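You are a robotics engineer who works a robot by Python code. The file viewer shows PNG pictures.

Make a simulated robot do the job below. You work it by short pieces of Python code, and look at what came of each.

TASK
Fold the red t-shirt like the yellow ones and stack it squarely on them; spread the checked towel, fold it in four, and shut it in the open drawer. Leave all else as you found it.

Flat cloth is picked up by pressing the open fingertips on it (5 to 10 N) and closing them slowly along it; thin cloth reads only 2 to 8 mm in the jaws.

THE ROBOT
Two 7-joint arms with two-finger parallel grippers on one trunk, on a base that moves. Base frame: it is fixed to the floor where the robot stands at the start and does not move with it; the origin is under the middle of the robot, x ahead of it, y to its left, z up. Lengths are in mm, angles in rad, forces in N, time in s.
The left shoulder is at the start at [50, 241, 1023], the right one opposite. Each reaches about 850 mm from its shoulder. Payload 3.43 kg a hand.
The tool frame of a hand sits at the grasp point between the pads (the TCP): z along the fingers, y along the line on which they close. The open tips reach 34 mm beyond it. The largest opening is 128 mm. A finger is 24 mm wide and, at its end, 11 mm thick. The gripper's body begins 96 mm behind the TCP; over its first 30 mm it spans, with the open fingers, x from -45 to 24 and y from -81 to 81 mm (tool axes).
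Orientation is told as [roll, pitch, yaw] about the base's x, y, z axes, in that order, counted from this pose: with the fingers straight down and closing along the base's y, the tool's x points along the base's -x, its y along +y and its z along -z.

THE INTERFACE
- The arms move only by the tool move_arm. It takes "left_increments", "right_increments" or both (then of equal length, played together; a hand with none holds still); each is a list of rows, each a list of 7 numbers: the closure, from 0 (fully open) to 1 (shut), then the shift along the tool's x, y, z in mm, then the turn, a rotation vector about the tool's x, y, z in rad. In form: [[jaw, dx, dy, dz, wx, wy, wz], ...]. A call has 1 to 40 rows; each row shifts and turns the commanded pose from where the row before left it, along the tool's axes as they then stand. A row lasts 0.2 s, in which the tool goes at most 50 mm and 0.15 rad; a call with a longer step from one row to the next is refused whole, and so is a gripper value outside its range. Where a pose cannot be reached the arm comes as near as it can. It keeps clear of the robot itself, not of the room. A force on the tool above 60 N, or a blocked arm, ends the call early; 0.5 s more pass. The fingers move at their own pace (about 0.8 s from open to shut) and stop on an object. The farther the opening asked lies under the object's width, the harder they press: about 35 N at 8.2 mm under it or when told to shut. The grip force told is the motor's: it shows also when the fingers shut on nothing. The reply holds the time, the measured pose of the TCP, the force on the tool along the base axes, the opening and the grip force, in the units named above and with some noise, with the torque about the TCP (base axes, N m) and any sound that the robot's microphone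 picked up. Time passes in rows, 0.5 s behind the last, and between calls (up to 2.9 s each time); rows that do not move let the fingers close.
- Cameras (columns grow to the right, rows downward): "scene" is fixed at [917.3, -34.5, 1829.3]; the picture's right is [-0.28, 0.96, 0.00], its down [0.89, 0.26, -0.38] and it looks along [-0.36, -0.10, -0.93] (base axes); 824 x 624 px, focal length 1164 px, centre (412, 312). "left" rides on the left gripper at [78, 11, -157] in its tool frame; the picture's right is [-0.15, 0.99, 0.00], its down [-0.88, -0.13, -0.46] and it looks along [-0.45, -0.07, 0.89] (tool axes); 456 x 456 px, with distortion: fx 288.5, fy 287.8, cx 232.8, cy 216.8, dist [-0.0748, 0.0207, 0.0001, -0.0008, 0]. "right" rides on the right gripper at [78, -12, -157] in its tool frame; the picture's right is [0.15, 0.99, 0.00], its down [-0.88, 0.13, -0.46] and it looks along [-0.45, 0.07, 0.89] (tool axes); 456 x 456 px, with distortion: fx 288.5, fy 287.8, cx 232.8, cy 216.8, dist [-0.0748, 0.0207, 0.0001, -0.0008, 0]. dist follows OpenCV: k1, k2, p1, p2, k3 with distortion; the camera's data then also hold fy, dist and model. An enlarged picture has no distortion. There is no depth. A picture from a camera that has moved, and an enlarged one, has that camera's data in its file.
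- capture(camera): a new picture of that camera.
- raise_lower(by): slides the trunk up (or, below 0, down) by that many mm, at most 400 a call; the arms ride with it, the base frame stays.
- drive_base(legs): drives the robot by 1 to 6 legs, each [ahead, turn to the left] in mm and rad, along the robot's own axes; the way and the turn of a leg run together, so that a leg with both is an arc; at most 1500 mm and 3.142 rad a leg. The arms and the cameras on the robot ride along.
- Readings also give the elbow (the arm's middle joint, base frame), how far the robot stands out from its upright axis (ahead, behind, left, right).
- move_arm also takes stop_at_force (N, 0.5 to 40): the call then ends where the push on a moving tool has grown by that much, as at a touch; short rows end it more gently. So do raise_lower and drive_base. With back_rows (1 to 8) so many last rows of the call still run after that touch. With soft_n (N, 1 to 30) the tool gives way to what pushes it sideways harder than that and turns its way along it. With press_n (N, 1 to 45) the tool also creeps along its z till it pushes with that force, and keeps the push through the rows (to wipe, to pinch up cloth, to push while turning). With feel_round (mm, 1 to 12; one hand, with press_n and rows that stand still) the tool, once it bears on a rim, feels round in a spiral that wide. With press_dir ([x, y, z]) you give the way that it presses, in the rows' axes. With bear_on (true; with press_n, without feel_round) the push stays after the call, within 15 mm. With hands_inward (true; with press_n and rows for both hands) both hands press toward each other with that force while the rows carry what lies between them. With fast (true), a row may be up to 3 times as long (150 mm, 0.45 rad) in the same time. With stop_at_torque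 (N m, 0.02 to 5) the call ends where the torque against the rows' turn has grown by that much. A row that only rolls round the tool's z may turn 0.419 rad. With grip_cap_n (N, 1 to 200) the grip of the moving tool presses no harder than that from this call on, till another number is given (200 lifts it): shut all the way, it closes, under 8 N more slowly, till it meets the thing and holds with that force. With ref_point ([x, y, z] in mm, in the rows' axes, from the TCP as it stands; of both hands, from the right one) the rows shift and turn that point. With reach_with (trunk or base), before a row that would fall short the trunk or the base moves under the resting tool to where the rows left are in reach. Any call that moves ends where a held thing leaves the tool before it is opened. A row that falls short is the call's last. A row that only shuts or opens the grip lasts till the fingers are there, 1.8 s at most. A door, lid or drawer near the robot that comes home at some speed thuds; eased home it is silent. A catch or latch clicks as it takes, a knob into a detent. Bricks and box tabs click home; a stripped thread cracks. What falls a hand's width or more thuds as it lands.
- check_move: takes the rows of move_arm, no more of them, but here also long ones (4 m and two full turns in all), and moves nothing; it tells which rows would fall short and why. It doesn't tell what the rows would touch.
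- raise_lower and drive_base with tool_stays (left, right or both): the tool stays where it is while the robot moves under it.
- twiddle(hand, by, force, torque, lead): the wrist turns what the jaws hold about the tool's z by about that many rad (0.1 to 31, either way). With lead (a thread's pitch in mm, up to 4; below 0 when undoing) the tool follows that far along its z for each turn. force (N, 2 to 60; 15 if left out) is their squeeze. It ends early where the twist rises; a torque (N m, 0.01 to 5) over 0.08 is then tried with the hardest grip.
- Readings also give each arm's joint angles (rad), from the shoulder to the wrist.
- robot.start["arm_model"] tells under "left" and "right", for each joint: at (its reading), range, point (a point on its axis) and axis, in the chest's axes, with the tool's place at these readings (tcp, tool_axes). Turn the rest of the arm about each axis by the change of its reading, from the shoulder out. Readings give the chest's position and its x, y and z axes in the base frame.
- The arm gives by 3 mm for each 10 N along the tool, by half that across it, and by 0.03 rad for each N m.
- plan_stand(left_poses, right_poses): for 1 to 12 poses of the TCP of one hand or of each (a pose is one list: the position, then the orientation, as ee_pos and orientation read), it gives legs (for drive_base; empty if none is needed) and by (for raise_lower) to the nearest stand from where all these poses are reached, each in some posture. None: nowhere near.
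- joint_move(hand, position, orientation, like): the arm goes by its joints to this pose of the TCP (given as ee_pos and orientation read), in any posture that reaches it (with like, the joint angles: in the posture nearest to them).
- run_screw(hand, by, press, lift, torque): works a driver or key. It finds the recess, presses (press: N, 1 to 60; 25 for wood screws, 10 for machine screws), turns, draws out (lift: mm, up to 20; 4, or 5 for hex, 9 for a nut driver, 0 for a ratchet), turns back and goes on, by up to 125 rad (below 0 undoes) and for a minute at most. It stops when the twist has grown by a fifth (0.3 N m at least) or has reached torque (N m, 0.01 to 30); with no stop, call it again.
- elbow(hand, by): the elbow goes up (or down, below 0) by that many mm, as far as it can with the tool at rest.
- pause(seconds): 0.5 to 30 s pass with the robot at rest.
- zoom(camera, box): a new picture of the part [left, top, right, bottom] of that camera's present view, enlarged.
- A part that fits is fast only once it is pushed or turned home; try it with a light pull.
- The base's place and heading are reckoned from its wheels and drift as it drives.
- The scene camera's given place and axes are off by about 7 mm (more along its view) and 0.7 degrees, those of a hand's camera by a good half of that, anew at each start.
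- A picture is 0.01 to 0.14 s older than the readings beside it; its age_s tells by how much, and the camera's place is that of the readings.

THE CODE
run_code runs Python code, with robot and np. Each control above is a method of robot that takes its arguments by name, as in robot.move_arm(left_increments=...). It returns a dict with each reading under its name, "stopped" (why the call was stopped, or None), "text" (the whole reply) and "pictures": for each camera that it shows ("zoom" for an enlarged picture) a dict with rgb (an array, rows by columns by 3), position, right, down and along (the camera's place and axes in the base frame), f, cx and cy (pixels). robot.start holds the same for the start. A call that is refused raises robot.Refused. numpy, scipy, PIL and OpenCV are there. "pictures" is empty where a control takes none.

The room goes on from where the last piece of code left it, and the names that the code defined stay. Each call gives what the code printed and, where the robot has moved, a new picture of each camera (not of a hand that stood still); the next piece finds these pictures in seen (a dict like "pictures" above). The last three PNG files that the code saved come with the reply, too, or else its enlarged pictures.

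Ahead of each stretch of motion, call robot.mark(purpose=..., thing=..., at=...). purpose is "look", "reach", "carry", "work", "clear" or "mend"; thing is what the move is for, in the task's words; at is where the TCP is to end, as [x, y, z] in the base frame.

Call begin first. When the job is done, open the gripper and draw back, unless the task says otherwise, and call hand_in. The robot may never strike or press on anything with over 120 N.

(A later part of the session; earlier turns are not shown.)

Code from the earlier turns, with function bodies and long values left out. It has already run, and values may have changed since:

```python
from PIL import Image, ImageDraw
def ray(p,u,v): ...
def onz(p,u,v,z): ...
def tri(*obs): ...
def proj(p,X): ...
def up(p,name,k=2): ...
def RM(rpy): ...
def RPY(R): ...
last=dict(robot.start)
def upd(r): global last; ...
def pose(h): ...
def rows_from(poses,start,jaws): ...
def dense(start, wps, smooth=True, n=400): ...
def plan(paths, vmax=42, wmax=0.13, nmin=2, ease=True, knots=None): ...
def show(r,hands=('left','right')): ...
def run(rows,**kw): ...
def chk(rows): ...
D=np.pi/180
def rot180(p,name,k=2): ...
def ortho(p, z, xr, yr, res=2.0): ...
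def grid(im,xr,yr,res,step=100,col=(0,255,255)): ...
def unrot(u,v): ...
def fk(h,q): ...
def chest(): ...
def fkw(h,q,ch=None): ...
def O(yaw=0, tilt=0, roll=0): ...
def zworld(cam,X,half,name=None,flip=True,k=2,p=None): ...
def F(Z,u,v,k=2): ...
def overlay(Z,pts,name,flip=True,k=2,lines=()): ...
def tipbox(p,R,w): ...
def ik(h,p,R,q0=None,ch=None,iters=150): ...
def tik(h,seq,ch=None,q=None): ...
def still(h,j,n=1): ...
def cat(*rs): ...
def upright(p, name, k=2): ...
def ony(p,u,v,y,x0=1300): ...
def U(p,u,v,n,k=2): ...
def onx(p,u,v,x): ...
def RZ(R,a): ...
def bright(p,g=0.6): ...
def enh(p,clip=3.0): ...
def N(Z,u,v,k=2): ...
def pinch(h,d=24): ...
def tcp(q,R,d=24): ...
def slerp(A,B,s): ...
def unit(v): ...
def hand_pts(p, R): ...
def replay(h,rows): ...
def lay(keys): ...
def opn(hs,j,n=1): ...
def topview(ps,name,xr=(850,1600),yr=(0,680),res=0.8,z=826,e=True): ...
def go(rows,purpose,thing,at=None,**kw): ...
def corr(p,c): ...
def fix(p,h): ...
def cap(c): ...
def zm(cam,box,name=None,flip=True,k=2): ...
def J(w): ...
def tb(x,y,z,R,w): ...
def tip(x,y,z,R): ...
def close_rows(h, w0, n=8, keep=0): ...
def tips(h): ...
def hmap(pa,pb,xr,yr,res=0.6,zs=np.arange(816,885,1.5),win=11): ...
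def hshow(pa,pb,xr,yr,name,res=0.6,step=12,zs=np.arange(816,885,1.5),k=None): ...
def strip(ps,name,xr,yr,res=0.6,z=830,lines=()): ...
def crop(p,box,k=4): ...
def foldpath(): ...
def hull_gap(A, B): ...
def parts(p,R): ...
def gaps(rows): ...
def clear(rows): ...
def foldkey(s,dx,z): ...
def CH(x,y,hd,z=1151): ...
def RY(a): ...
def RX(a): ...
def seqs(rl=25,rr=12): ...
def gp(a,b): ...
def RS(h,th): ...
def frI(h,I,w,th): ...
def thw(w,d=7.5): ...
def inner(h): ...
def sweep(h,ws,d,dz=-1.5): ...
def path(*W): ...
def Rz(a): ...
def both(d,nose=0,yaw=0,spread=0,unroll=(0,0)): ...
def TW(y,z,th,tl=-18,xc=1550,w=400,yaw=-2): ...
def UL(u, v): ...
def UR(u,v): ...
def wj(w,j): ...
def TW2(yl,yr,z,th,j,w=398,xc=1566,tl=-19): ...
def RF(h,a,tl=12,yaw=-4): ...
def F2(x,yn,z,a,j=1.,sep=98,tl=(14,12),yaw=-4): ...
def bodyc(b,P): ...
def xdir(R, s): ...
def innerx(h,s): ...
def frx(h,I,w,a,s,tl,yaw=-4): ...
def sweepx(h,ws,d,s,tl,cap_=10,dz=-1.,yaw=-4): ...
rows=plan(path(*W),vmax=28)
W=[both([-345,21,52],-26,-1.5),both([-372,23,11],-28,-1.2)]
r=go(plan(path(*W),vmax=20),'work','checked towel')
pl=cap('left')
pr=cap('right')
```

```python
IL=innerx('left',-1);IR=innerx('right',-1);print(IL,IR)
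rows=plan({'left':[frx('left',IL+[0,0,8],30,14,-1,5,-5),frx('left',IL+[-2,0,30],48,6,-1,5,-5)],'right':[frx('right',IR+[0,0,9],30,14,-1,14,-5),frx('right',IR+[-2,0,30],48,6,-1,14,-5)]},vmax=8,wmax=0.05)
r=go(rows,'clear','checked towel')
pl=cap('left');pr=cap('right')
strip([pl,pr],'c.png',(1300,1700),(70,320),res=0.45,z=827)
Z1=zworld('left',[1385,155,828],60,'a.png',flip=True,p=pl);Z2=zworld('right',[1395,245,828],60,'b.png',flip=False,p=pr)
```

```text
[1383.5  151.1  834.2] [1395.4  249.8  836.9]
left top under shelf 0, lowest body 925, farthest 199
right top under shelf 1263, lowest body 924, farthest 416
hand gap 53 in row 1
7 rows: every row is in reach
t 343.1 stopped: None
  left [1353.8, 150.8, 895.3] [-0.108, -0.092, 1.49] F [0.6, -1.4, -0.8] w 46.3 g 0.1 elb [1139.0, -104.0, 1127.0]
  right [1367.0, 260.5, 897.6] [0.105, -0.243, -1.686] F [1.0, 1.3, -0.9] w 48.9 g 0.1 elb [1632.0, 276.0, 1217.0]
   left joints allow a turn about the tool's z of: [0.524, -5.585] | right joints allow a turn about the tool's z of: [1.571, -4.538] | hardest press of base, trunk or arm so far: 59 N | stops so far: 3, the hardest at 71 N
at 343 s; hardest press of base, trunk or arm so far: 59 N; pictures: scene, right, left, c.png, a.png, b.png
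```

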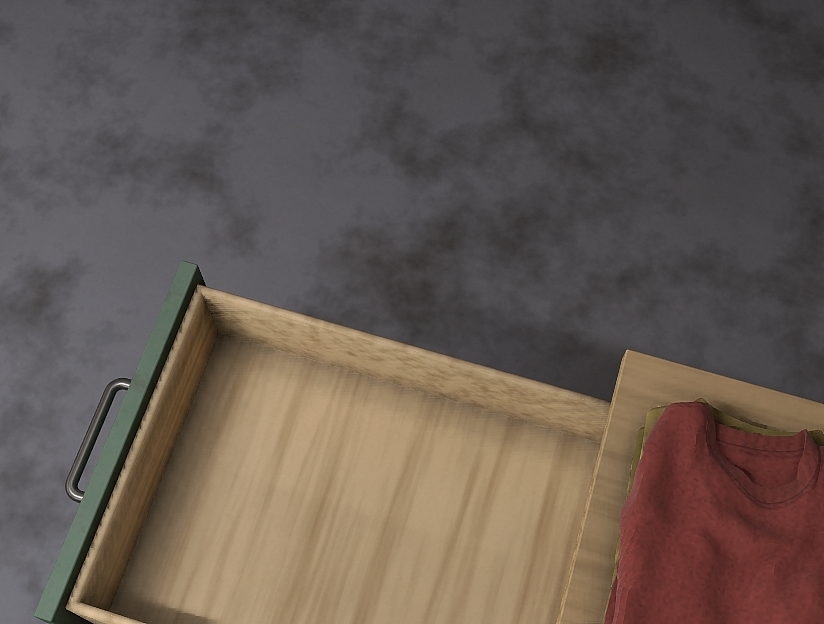

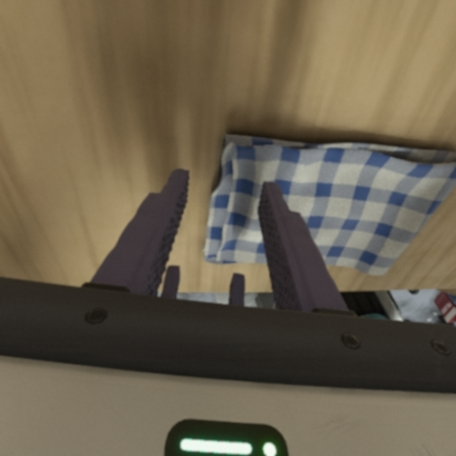

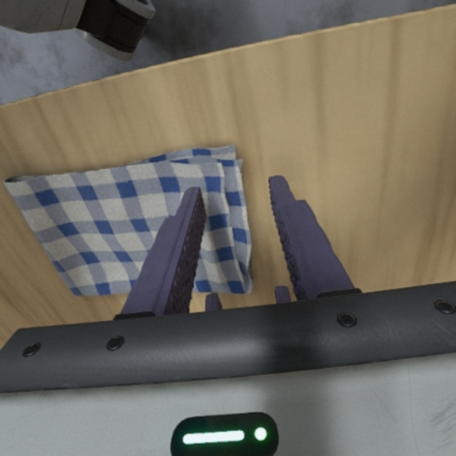

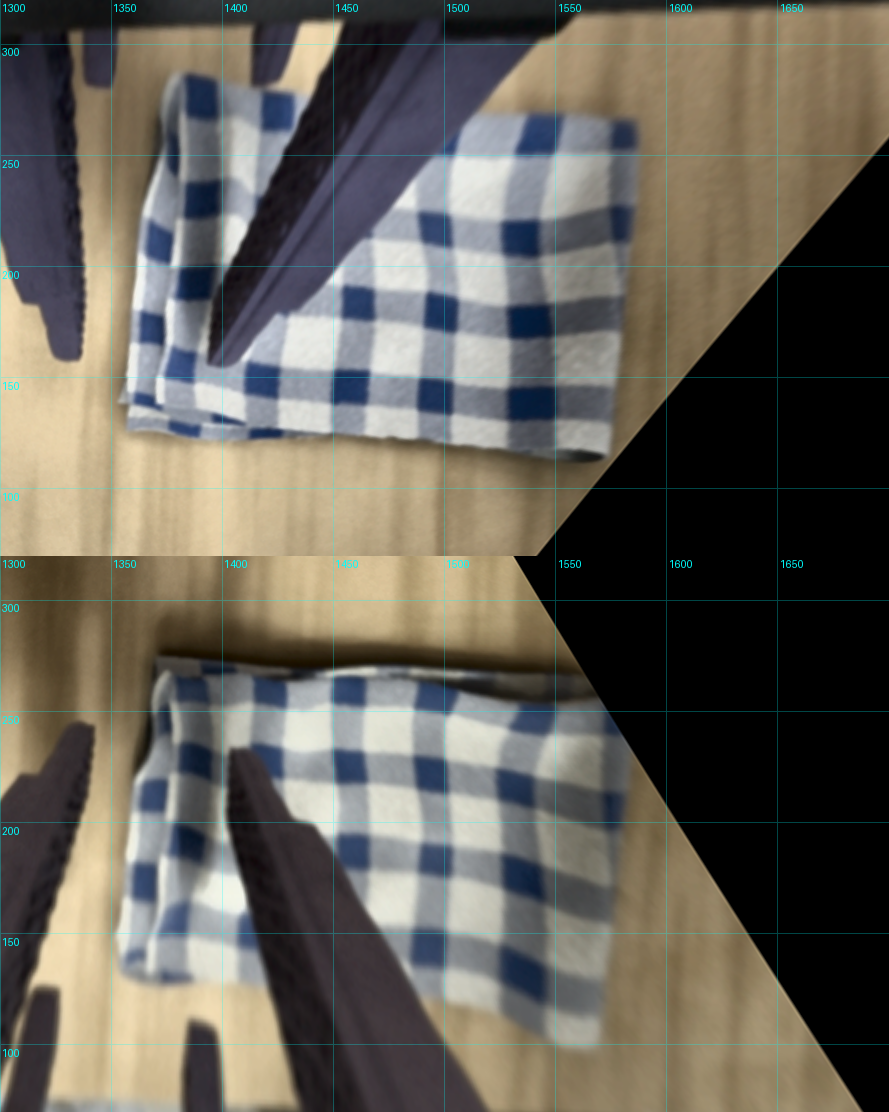

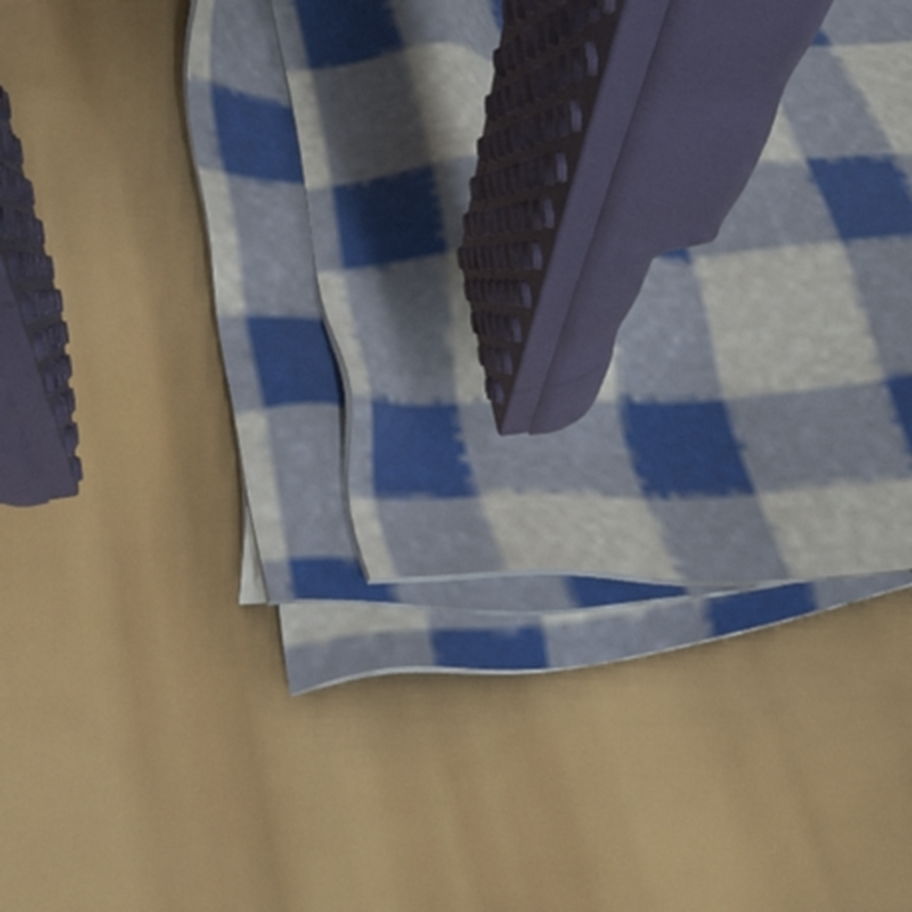

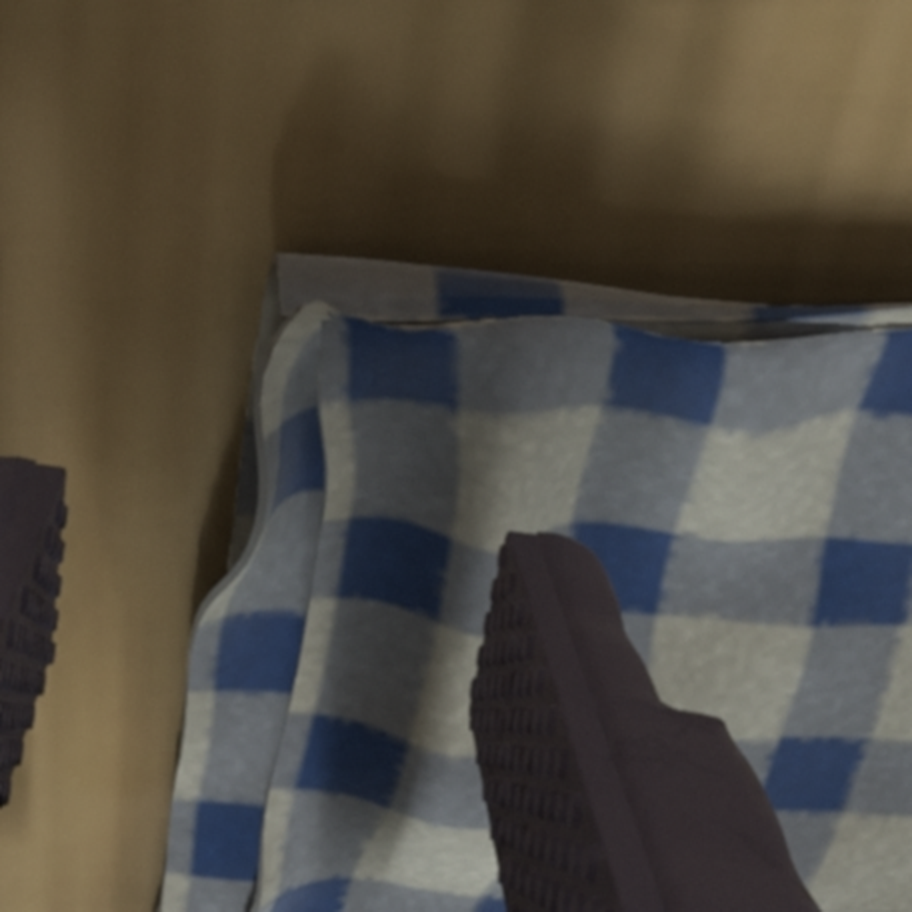

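```python
rows=plan({'left':[frx('left',[1394,156,850],52,3.3,-1,5,-5),frx('left',[1394,156,827.5],52,3.3,-1,5,-5)],'right':[frx('right',[1403,248,856],52,3.5,-1,14,-5),frx('right',[1402,248,829.5],52,3.5,-1,14,-5)]},vmax=12)
r=go(rows,'reach','checked towel')
print(innerx('left',-1),innerx('right',-1))
ws=[52,52,46,40,34,28,23,18,13,7,0,0,0]
rows={'left':sweepx('left',ws,3.0,-1,5,9,yaw=-5),'right':sweepx('right',ws,3.2,-1,14,9,yaw=-5)}
r=go(rows,'reach','checked towel',press_n=8,grip_cap_n=35)
print(tips('left'),tips('right'))
pl=cap('left');pr=cap('right')
Z1=zworld('left',tips('left')+[0,0,0],55,'a.png',flip=True,p=pl);Z2=zworld('right',tips('right'),55,'b.png',flip=False,p=pr)
```

```text
left top under shelf 0, lowest body 948, farthest 203
right top under shelf 1263, lowest body 943, farthest 415
hand gap 47 in row 5
5 rows: every row is in reach
t 344.5 stopped: None
  left [1366.1, 155.3, 859.6] [-0.061, -0.084, 1.487] F [1.1, -0.7, -0.6] w 51.5 g 0.1 elb [1155.0, -91.0, 1114.0]
  right [1375.1, 258.1, 861.0] [0.072, -0.244, -1.668] F [1.7, 1.2, -1.3] w 51.7 g 0.1 elb [1641.0, 282.0, 1200.0]
   left joints allow a turn about the tool's z of: [0.524, -5.76] | right joints allow a turn about the tool's z of: [1.571, -4.538] | hardest press of base, trunk or arm so far: 59 N | stops so far: 3, the hardest at 71 N
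[1394.   155.7  827.3] [1402.4  247.7  829.9]
left top under shelf 0, lowest body 937, farthest 203
right top under shelf 1250, lowest body 933, farthest 414
hand gap 47 in row 7
13 rows: every row is in reach
t 347.5 stopped: None
  left [1387.9, 155.1, 860.3] [-0.148, -0.098, 1.501] F [-1.6, 1.4, 7.1] w 6.0 g 23.3 elb [1156.0, -93.0, 1104.0]
  right [1396.4, 253.6, 858.0] [0.154, -0.243, -1.698] F [-1.3, -1.5, 8.0] w 5.2 g 21.4 elb [1642.0, 282.0, 1201.0]
   left joints allow a turn about the tool's z of: [0.524, -5.76] | right joints allow a turn about the tool's z of: [1.571, -4.538] | hardest press of base, trunk or arm so far: 59 N | stops so far: 3, the hardest at 71 N
[1393.1  158.   826.8] [1400.5  244.9  825.4]
at 348 s; hardest press of base, trunk or arm so far: 59 N; pictures: scene, right, left, a.png, b.png
```

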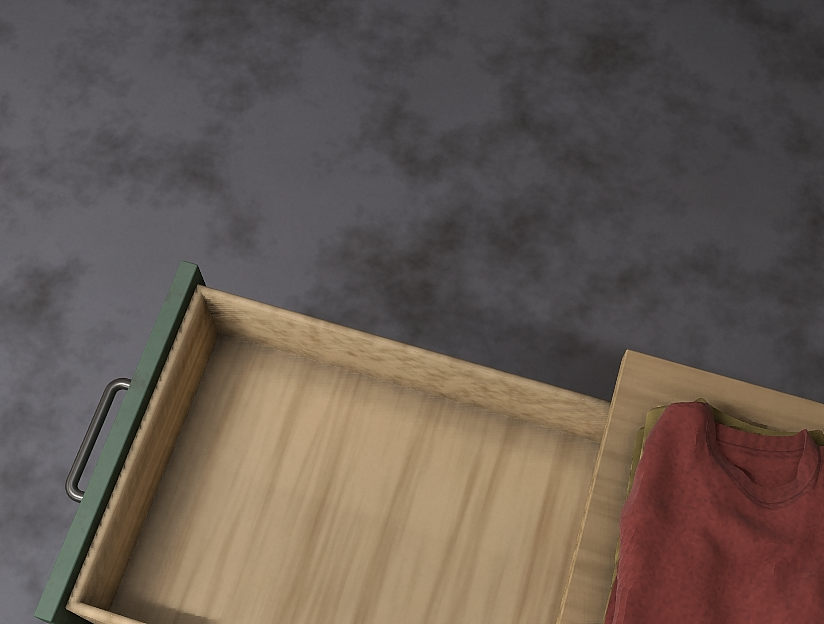

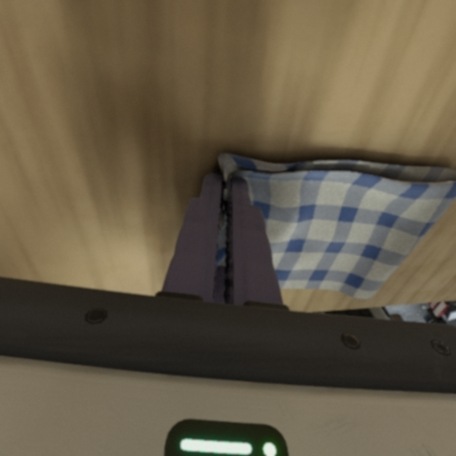

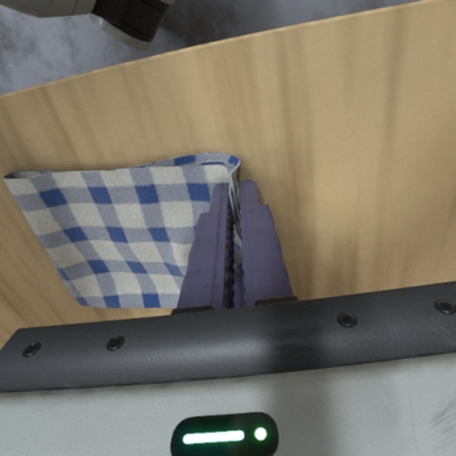

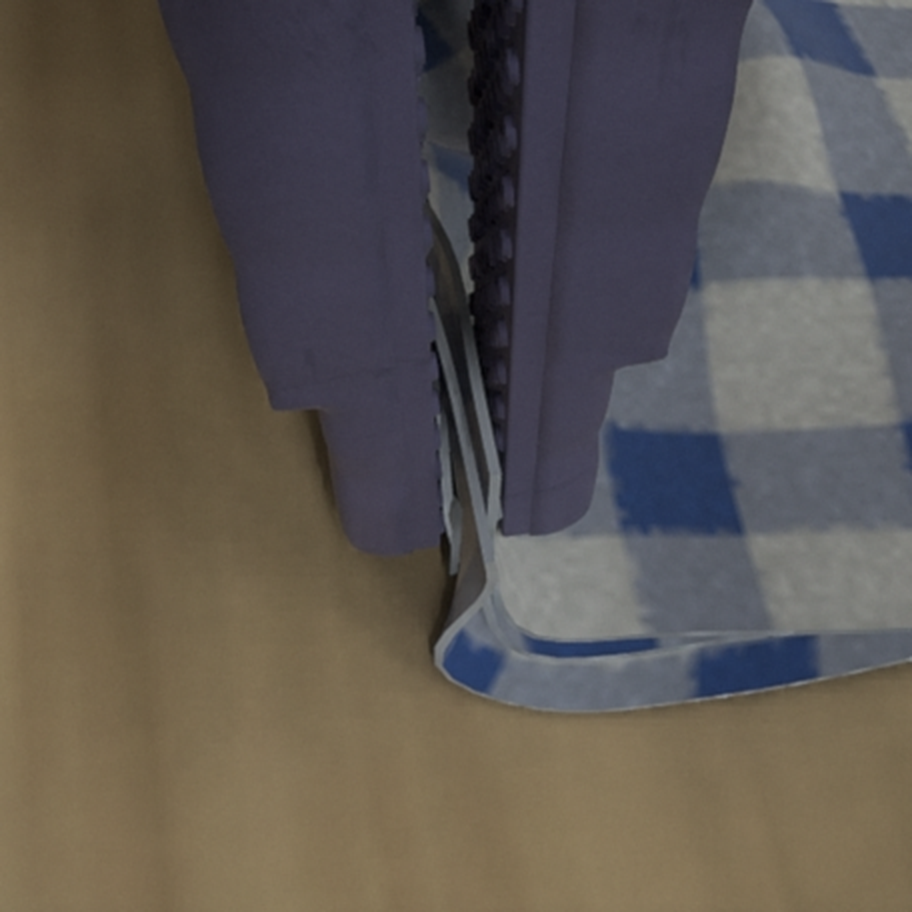

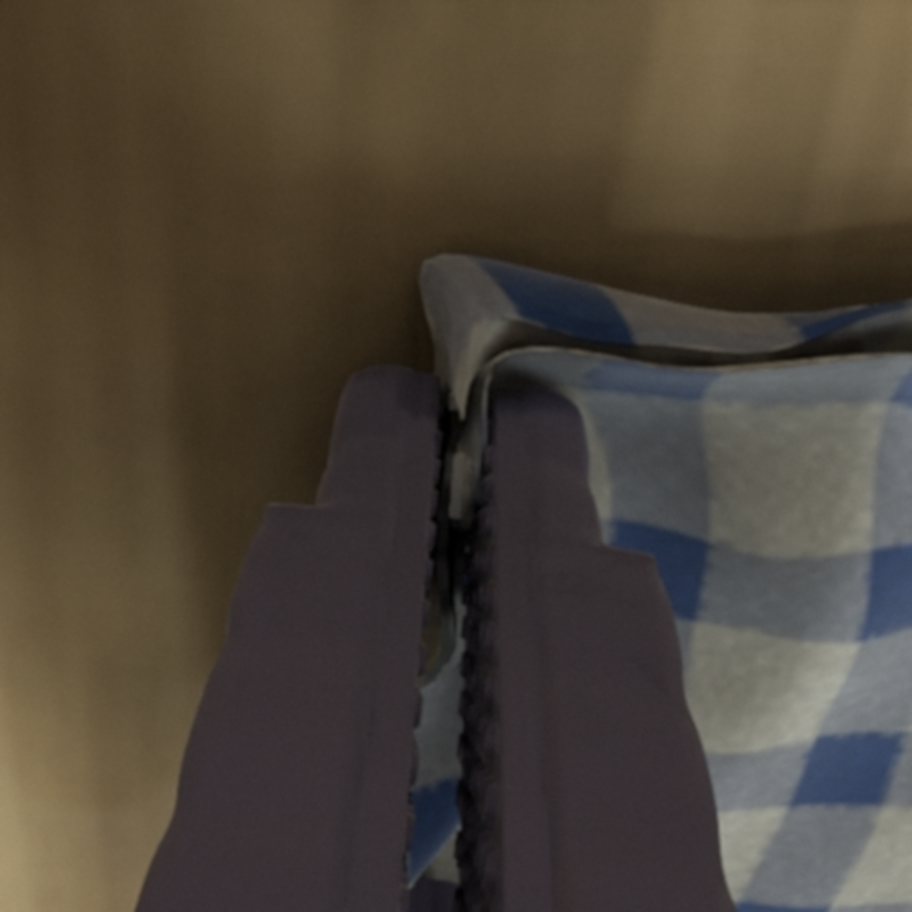

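```python
T0={h:tips(h) for h in ('left','right')};R0h={h:pose(h)[1] for h in T0}
W=[both([8,-2,50],2),both([40,-15,150],5,4),both([60,-35,225],8,8)]
r=go(plan(path(*W),vmax=30),'carry','checked towel',grip_cap_n=30)
pl=cap('left');pr=cap('right')
Image.fromarray(np.hstack([enh(pl)['rgb'][::-1,::-1],enh(pr)['rgb']])).resize((1824,912),Image.LANCZOS).save('a.png')
print(tips('left'),tips('right'),last['stands out'])
sc=cap('scene')
for nm,uv,z in [('front panel top left',(190,262),760),('front panel top right',(45,615),760),('inner fl floor',(216,331),650),('inner fl rim',(200,290),735),('inner fr rim',(72,605),735),('inner fr floor',(112,608),650),('table corner',(627,350),820)]: print(nm,onz(sc,*uv,z))
```

```text
left top under shelf 0, lowest body 950, farthest 201
right top under shelf 1357, lowest body 941, farthest 411
hand gap 43 in row 4
10 rows: every row is in reach
t 349.9 stopped: None
  left [1458.6, 121.0, 1081.7] [-0.014, -0.077, 1.627] F [1.0, -0.4, -0.9] w 4.4 g 36.0 elb [1216.0, -67.0, 1254.0]
  right [1454.7, 219.1, 1079.0] [0.016, -0.257, -1.522] F [0.9, 1.2, -1.4] w 3.4 g 35.1 elb [1748.0, 262.0, 1291.0]
   left joints allow a turn about the tool's z of: [0.873, -5.585] | right joints allow a turn about the tool's z of: [1.745, -4.712] | hardest press of base, trunk or arm so far: 59 N | stops so far: 3, the hardest at 71 N
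[1458.9  123.6 1047.8] [1455.7  210.5 1046.1] [530.0, 280.0, 300.0, 510.0]
front panel top left [ 510.9 -384.5  760. ]
front panel top right [ 873.8 -389.4  760. ]
inner fl floor [ 538.7 -365.   650. ]
inner fl rim [ 528.1 -372.   735. ]
inner fr rim [ 857.6 -377.3  735. ]
inner fr floor [ 844.7 -364.7  650. ]
table corner [506.   53.5 820. ]
at 351 s; hardest press of base, trunk or arm so far: 59 N; pictures: scene, right, left, a.png
```

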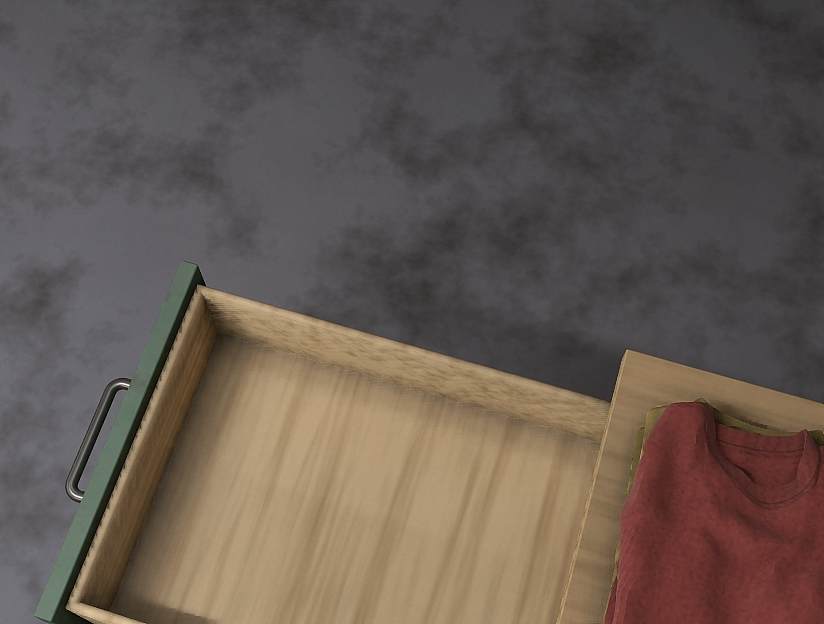

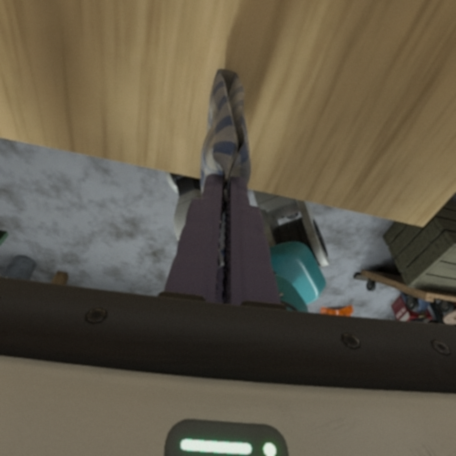

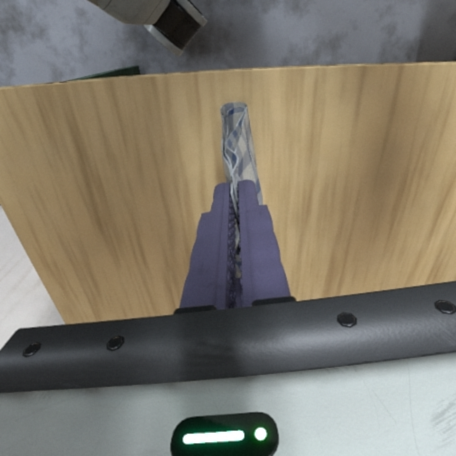

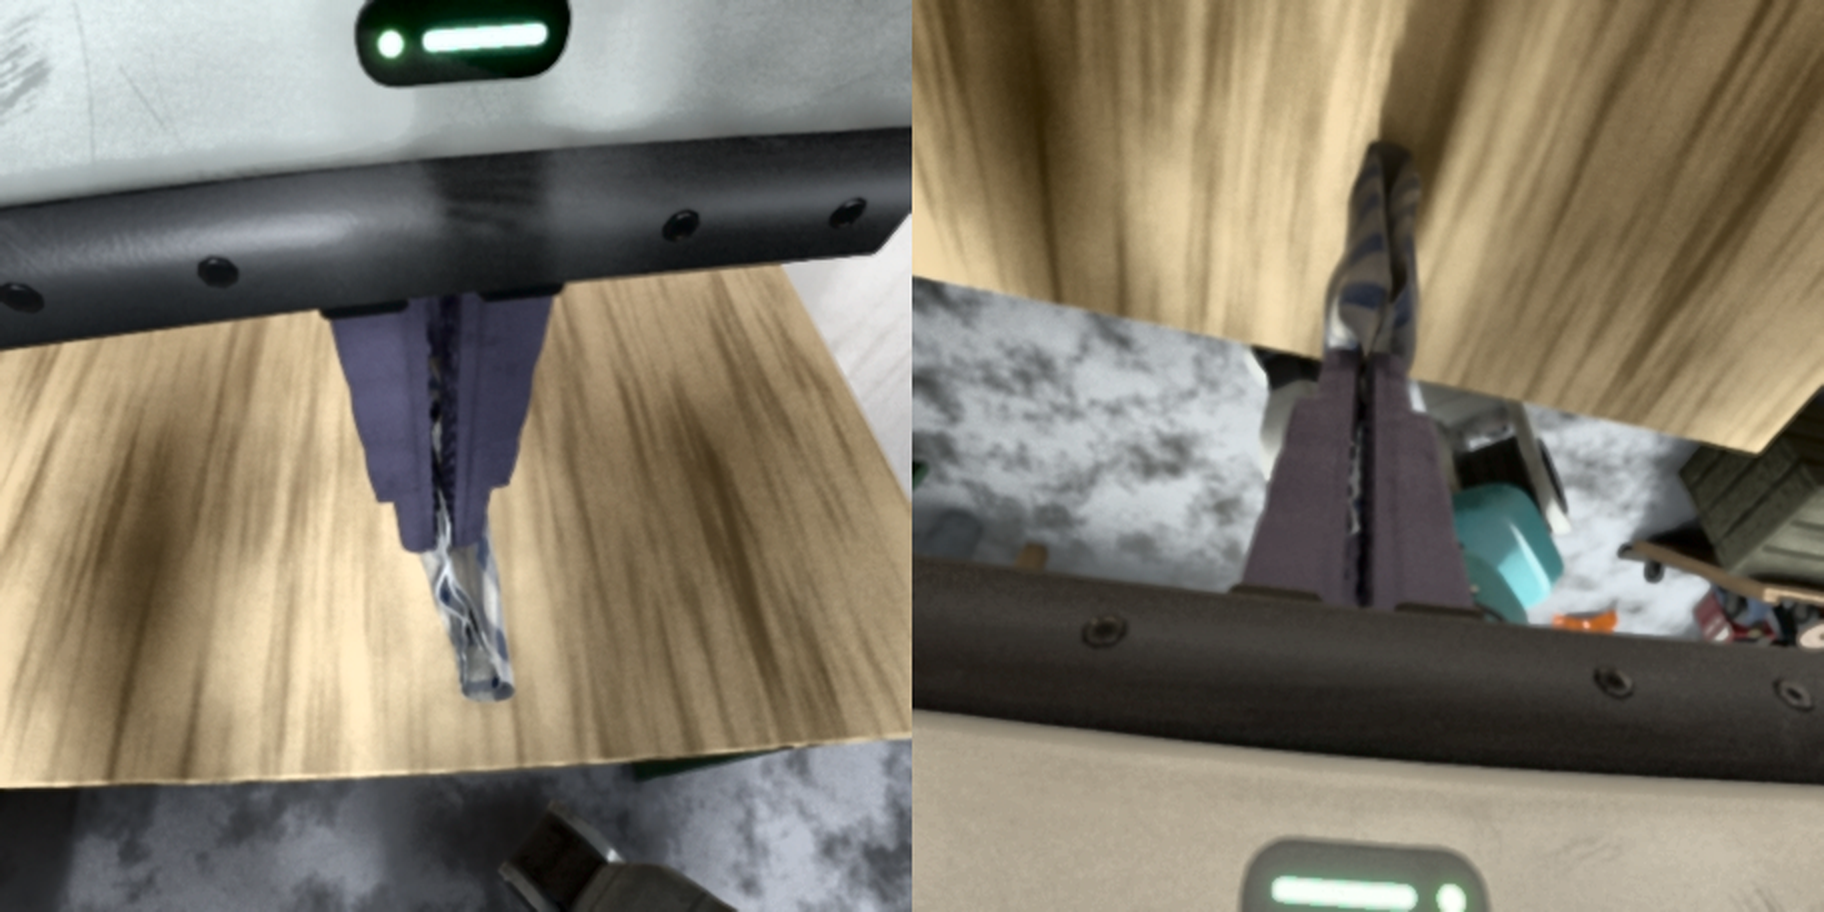

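```python
robot.mark(purpose='carry',thing='checked towel',at=[887,-170,1080])
r=upd(robot.drive_base(legs=[[0,1.62],[550,0],[310,-1.33],[0,-0.6]]));show(r);print(last['robot x, y, heading'])
pl=cap('left');pr=cap('right')
Image.fromarray(np.hstack([enh(pl)['rgb'][::-1,::-1],enh(pr)['rgb']])).resize((1824,912),Image.LANCZOS).save('a.png')
print(tips('left'),tips('right'))
```

```text
t 363.4 stopped: None
  left [849.7, -277.3, 1081.4] [-0.01, -0.075, 1.375] F [1.5, -1.4, -1.3] w 4.4 g 34.9 elb [569.0, -400.0, 1254.0]
  right [870.0, -181.4, 1078.9] [0.014, -0.258, -1.777] F [1.1, -1.2, -0.2] w 3.4 g 34.9 elb [1165.0, -212.0, 1291.0]
   hardest press of base, trunk or arm so far: 59 N | stops so far: 3, the hardest at 71 N | cut short: leg 3
[872.7, -625.0, 2.025]
[ 850.5 -274.9 1047.5] [ 868.7 -190.  1046. ]
at 364 s; hardest press of base, trunk or arm so far: 59 N; pictures: scene, right, left, a.png
```

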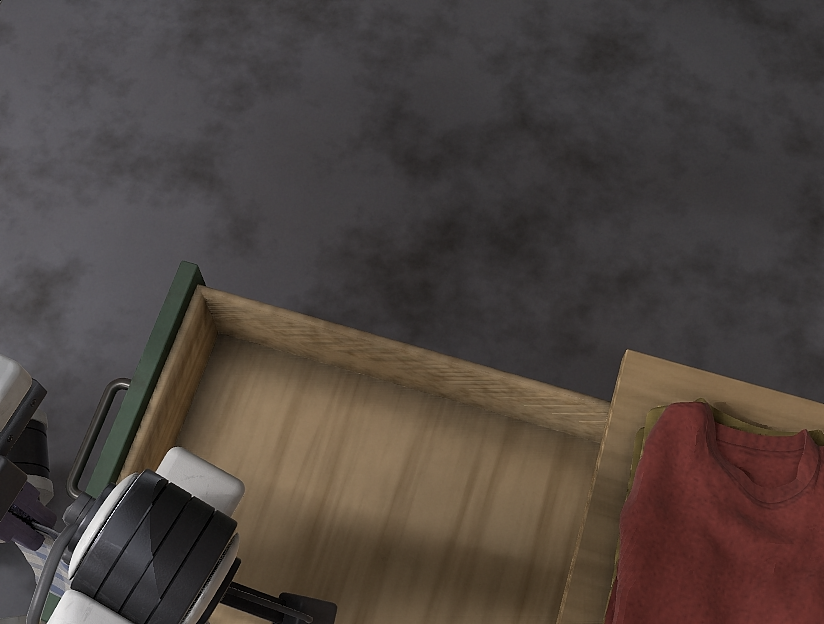

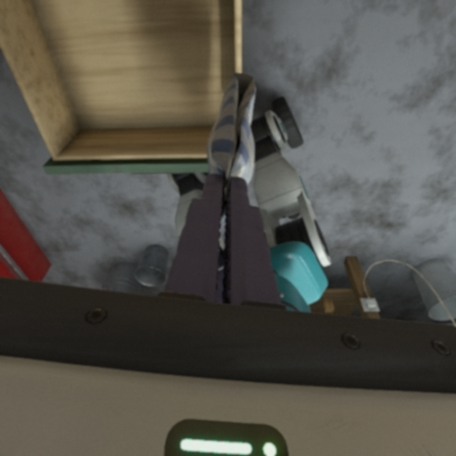

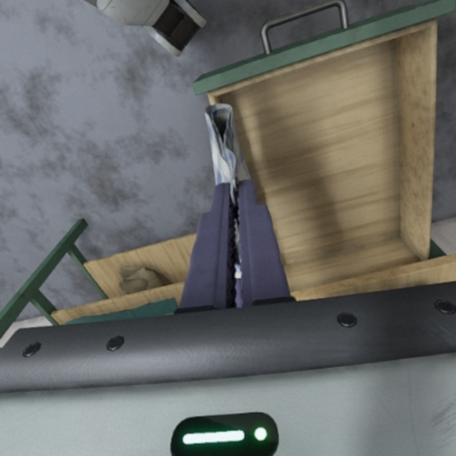

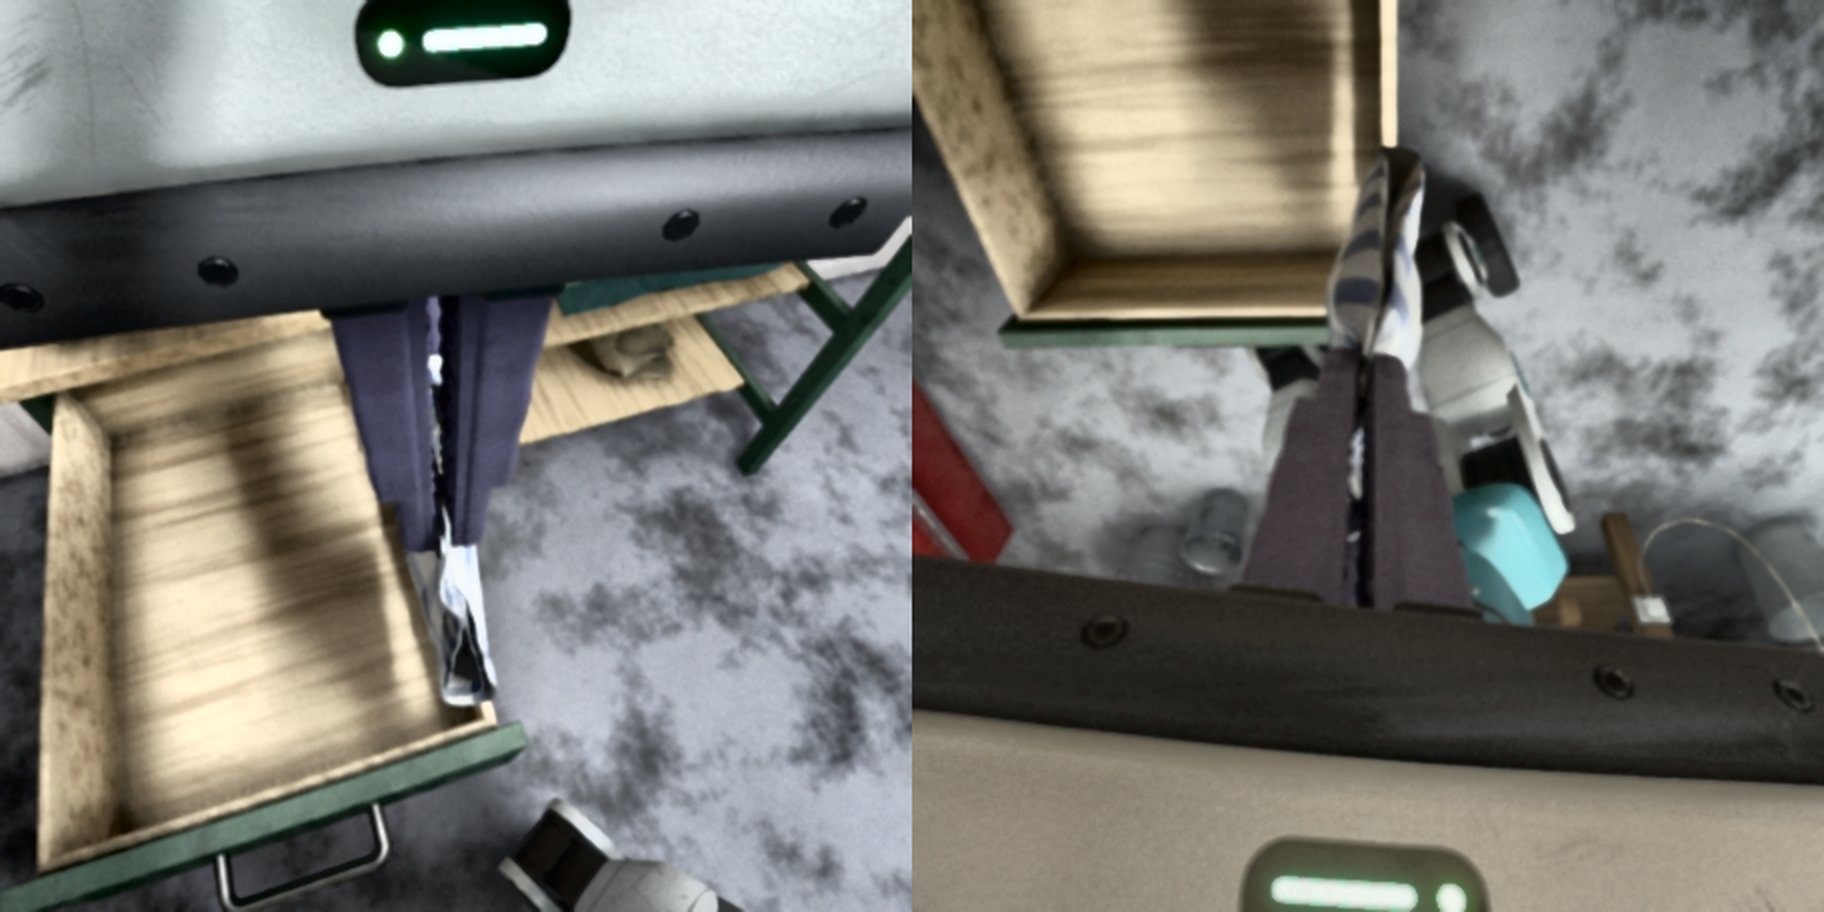

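```python
Z1=zm('left',[370,0,456,86],'a.png',flip=True)
Z2=zm('right',[30,100,116,186],'b.png',flip=False)
strip([pl,pr],'c.png',(480,960),(-430,130),res=0.8,z=740)
```

```text
at 366 s; hardest press of base, trunk or arm so far: 59 N; pictures: a.png, b.png, c.png
```

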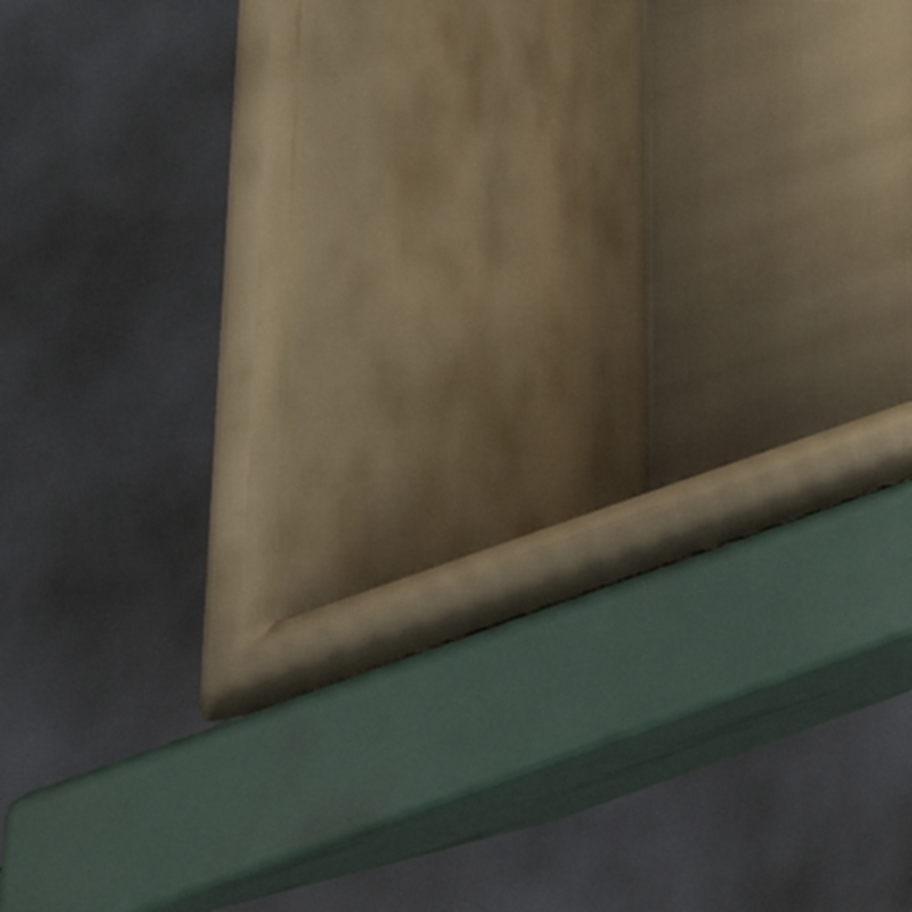

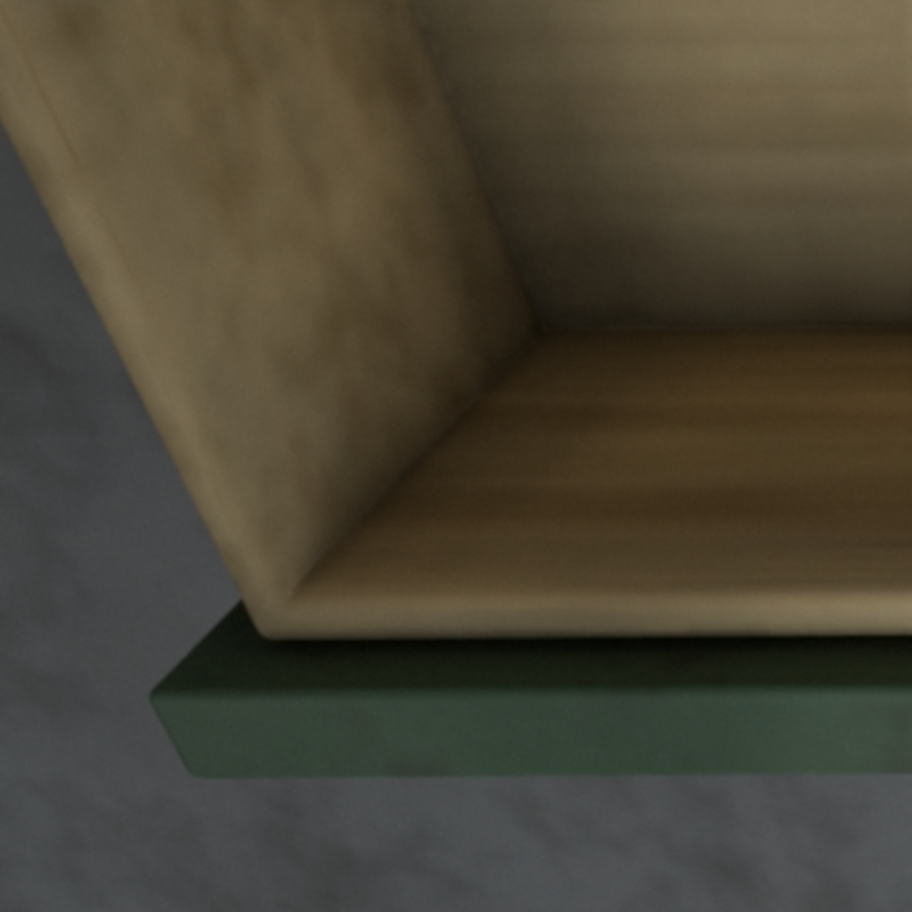

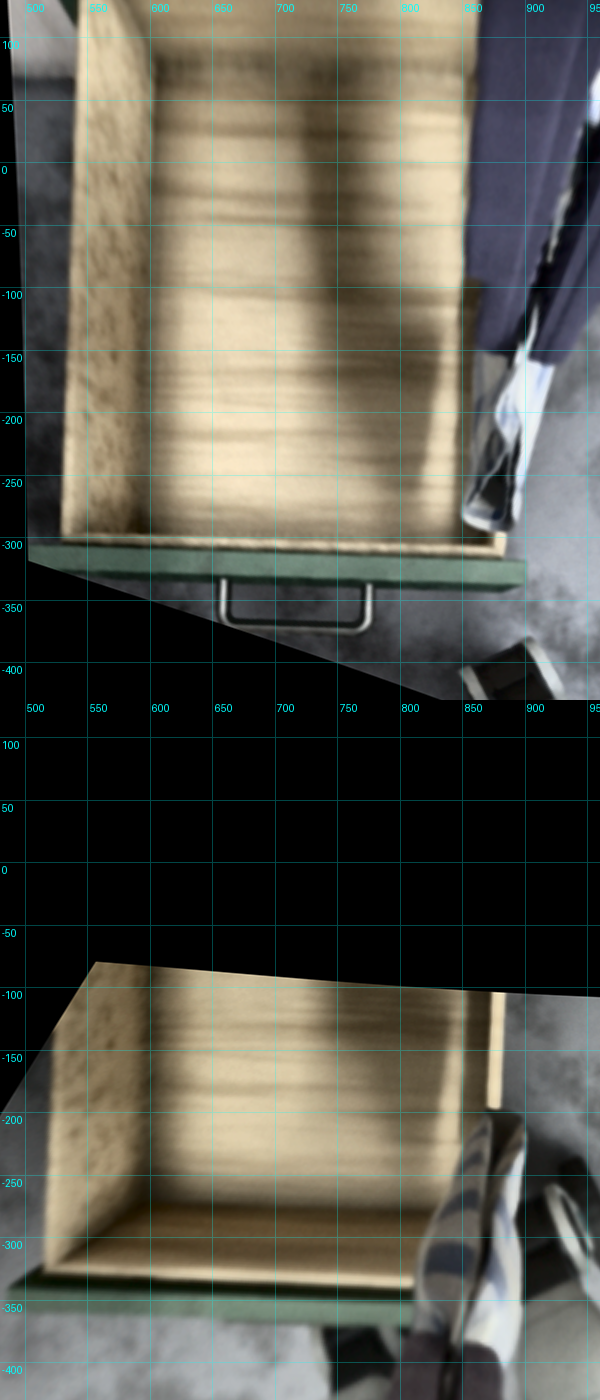

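```python
rim=tri(F(Z1,265,632),N(Z2,285,603));print('rim inner corner',rim)
print('rim outer',tri(F(Z1,207,716),N(Z2,265,637)))
print('panel top back left',tri(F(Z1,10,802),N(Z2,151,694)))
o,d=ray(*N(Z2,538,330));X=rim[0];s=((X[:2]-o[:2])@d[:2])/(d[:2]@d[:2]);print('floor under the rim corner',o+s*d)
zr=X[2]
print('scene: rim',onz(sc,200,290,zr),'floor',[onz(sc,216,331,z) for z in (650,670,690)])
strip([pl,pr],'c.png',(480,960),(-430,130),res=0.8,z=zr)
print('table edge',[onz(pl,u,v,820) for u,v in [(455,262),(300,292)]])
```

```text
rim inner corner (array([ 557.3, -300.5,  780.8]), [2.5, 2.5])
rim outer (array([ 549.4, -307.5,  779.4]), [2.5, 2.5])
panel top back left (array([ 534. , -310.3,  792.3]), [2.1, 2.1])
floor under the rim corner [ 555.6 -297.9  679. ]
scene: rim [ 544.4 -357.9  780.8] floor [array([ 538.7, -365. ,  650. ]), array([ 545.1, -359.4,  670. ]), array([ 551.5, -353.8,  690. ])]
table edge [array([538.2, 109. , 820. ]), array([838.5,  79.7, 820. ])]
at 366 s; hardest press of base, trunk or arm so far: 59 N; pictures: c.png
```

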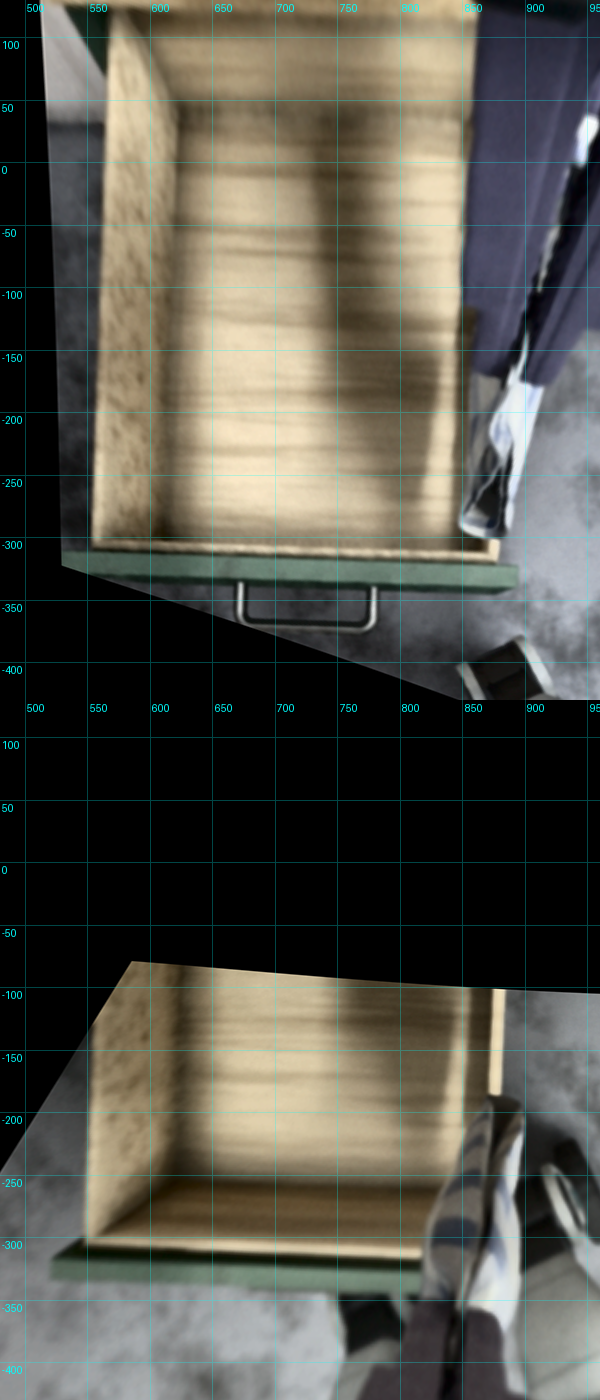

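```python
BOX=[((545,-320,660),(563,115,782)),((868,-325,660),(890,115,782)),((515,-342,655),(898,-300,796)),((660,-382,715),(790,-335,765)),((530,80,780),(1900,700,822)),((590,105,820),(870,340,910))]
def hullpts(p,R,w=40):
    g=np.linspace(0,1,5);P=[]
    for Q in parts(p,R)[:3]:
        P+= [Q[i]+(Q[j]-Q[i])*t for i in range(len(Q)) for j in range(i) for t in g]
    for z in np.linspace(34,-96,14):
        th=11 if z>15 else 17+ (15-z)*0.1
        P+= [p+R@np.array([x,s*(w/2+th),z]) for x in (-13,13) for s in (1,-1)]
    return np.array(P)
def boxgap(P,boxes=None):
    return min(np.linalg.norm(np.maximum(0,np.maximum(np.array(a)-P,P-np.array(b))),axis=1).min() for a,b in (boxes or BOX))
def go2(rows,purpose,thing,need=10,boxes=None,dry=False,**kw):
    ok=True
    for h,v in rows.items():
        g=[boxgap(hullpts(p,R,128*(1-w[0])),boxes) for (p,R),w in zip(replay(h,v),v)]
        print(h,'room gap %.0f in row %d'%(min(g),np.argmin(g)+1));ok=ok and min(g)>=need
    if len(rows)==2: g=gaps(rows);print('hand gap %.0f'%g.min());ok=ok and g.min()>20
    c=chk(rows)
    if dry: return
    if not ok or 'every row' not in c['text']: raise RuntimeError('not run')
    h=list(rows)[-1];robot.mark(purpose=purpose,thing=thing,at=[float(x) for x in replay(h,rows[h])[-1][0]])
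    return run(rows,**kw)
T0={h:tips(h) for h in ('left','right')};R0h={h:pose(h)[1] for h in T0}
c0=(T0['left']+T0['right'])/2;yaw0=np.degrees(np.arctan2(*(T0['right']-T0['left'])[[1,0]]))-90;print(c0,yaw0)
def DW(x,y,z,lean): return both(np.array([x,y,z])-c0,lean,-3-yaw0)
W=[DW(840,-207,1047,0)]
L=[DW(835,-207,868,-3),DW(790,-206,812,-10),DW(715,-204,742,-12),DW(665,-203,702,-8),DW(648,-203,689,-7)]
b=last['robot x, y, heading']
for h in ('left','right'): tik(h,[w[h] for w in L],CH(b[0],b[1],b[2]/D,1002));print([round(boxgap(hullpts(*w[h][:2],6))) for w in L])
r=go2(plan(path(*W),vmax=15,wmax=0.06),'carry','checked towel')
pl=cap('left');pr=cap('right')
Image.fromarray(np.hstack([enh(pl)['rgb'][::-1,::-1],enh(pr)['rgb']])).resize((1824,912),Image.LANCZOS).save('a.png')
```

```text
[ 859.6 -232.4 1046.8] -12.076904709588902
left [ 830.5 -253.2  902.5] [1.83, -0.09, -1.39, 1.51, -1.37, 1.64, -1.99] err 0 0.00 elbow [ 547.7 -398.9 1083.8]
left [ 781.5 -252.8  846. ] [1.67, 0.14, -1.44, 1.72, -1.46, 1.49, -2.04] err 0 0.00 elbow [ 476.9 -420.  1035.8]
left [ 705.4 -251.   775.7] [1.53, 0.38, -1.51, 1.8, -1.57, 1.38, -2.21] err 0 0.00 elbow [ 418.5 -462.5  990.3]
left [ 657.6 -249.6  736.2] [1.49, 0.45, -1.58, 1.78, -1.63, 1.37, -2.3] err 0 0.00 elbow [ 403.8 -478.7  977.8]
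left [ 641.2 -249.5  723.3] [1.47, 0.47, -1.6, 1.77, -1.65, 1.36, -2.33] err 0 0.00 elbow [ 398.8 -485.   973.5]
[80, 40, 33, 29, 23]
right [ 835.5 -155.2  900.2] [2.11, 0.59, -1.96, 1.53, -0.9, 1.64, 1.35] err 0 0.00 elbow [1107.3 -195.5 1133.2]
right [ 786.6 -154.9  843.9] [1.99, 0.36, -2.01, 1.38, -0.94, 1.61, 1.39] err 0 0.00 elbow [1031.5 -187.3 1115.2]
right [ 710.4 -153.1  773.7] [1.8, 0.08, -2.04, 1.03, -0.97, 1.58, 1.35] err 0 0.00 elbow [ 939.7 -198.  1064. ]
right [ 662.7 -151.7  734. ] [1.68, -0.06, -2.03, 0.79, -0.98, 1.54, 1.26] err 0 0.00 elbow [ 900.2 -213.6 1025.8]
right [ 646.2 -151.6  721.1] [1.63, -0.13, -2.03, 0.66, -0.98, 1.54, 1.22] err 0 0.00 elbow [ 882.8 -224.7 1010.4]
[85, 67, 76, 27, 15]
left room gap 251 in row 1
right room gap 261 in row 1
hand gap 41
3 rows: every row is in reach
t 367.0 stopped: None
  left [837.1, -252.5, 1081.2] [-0.009, -0.079, 1.536] F [0.7, -0.6, -1.5] w 4.4 g 34.7 elb [570.0, -400.0, 1255.0]
  right [842.3, -155.5, 1079.2] [0.014, -0.255, -1.62] F [1.3, 0.3, 0.0] w 3.4 g 34.9 elb [1123.0, -200.0, 1290.0]
   left joints allow a turn about the tool's z of: [0.873, -5.411] | right joints allow a turn about the tool's z of: [1.92, -4.538] | hardest press of base, trunk or arm so far: 59 N | stops so far: 3, the hardest at 71 N
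at 367 s; hardest press of base, trunk or arm so far: 59 N; pictures: scene, right, left, a.png
```

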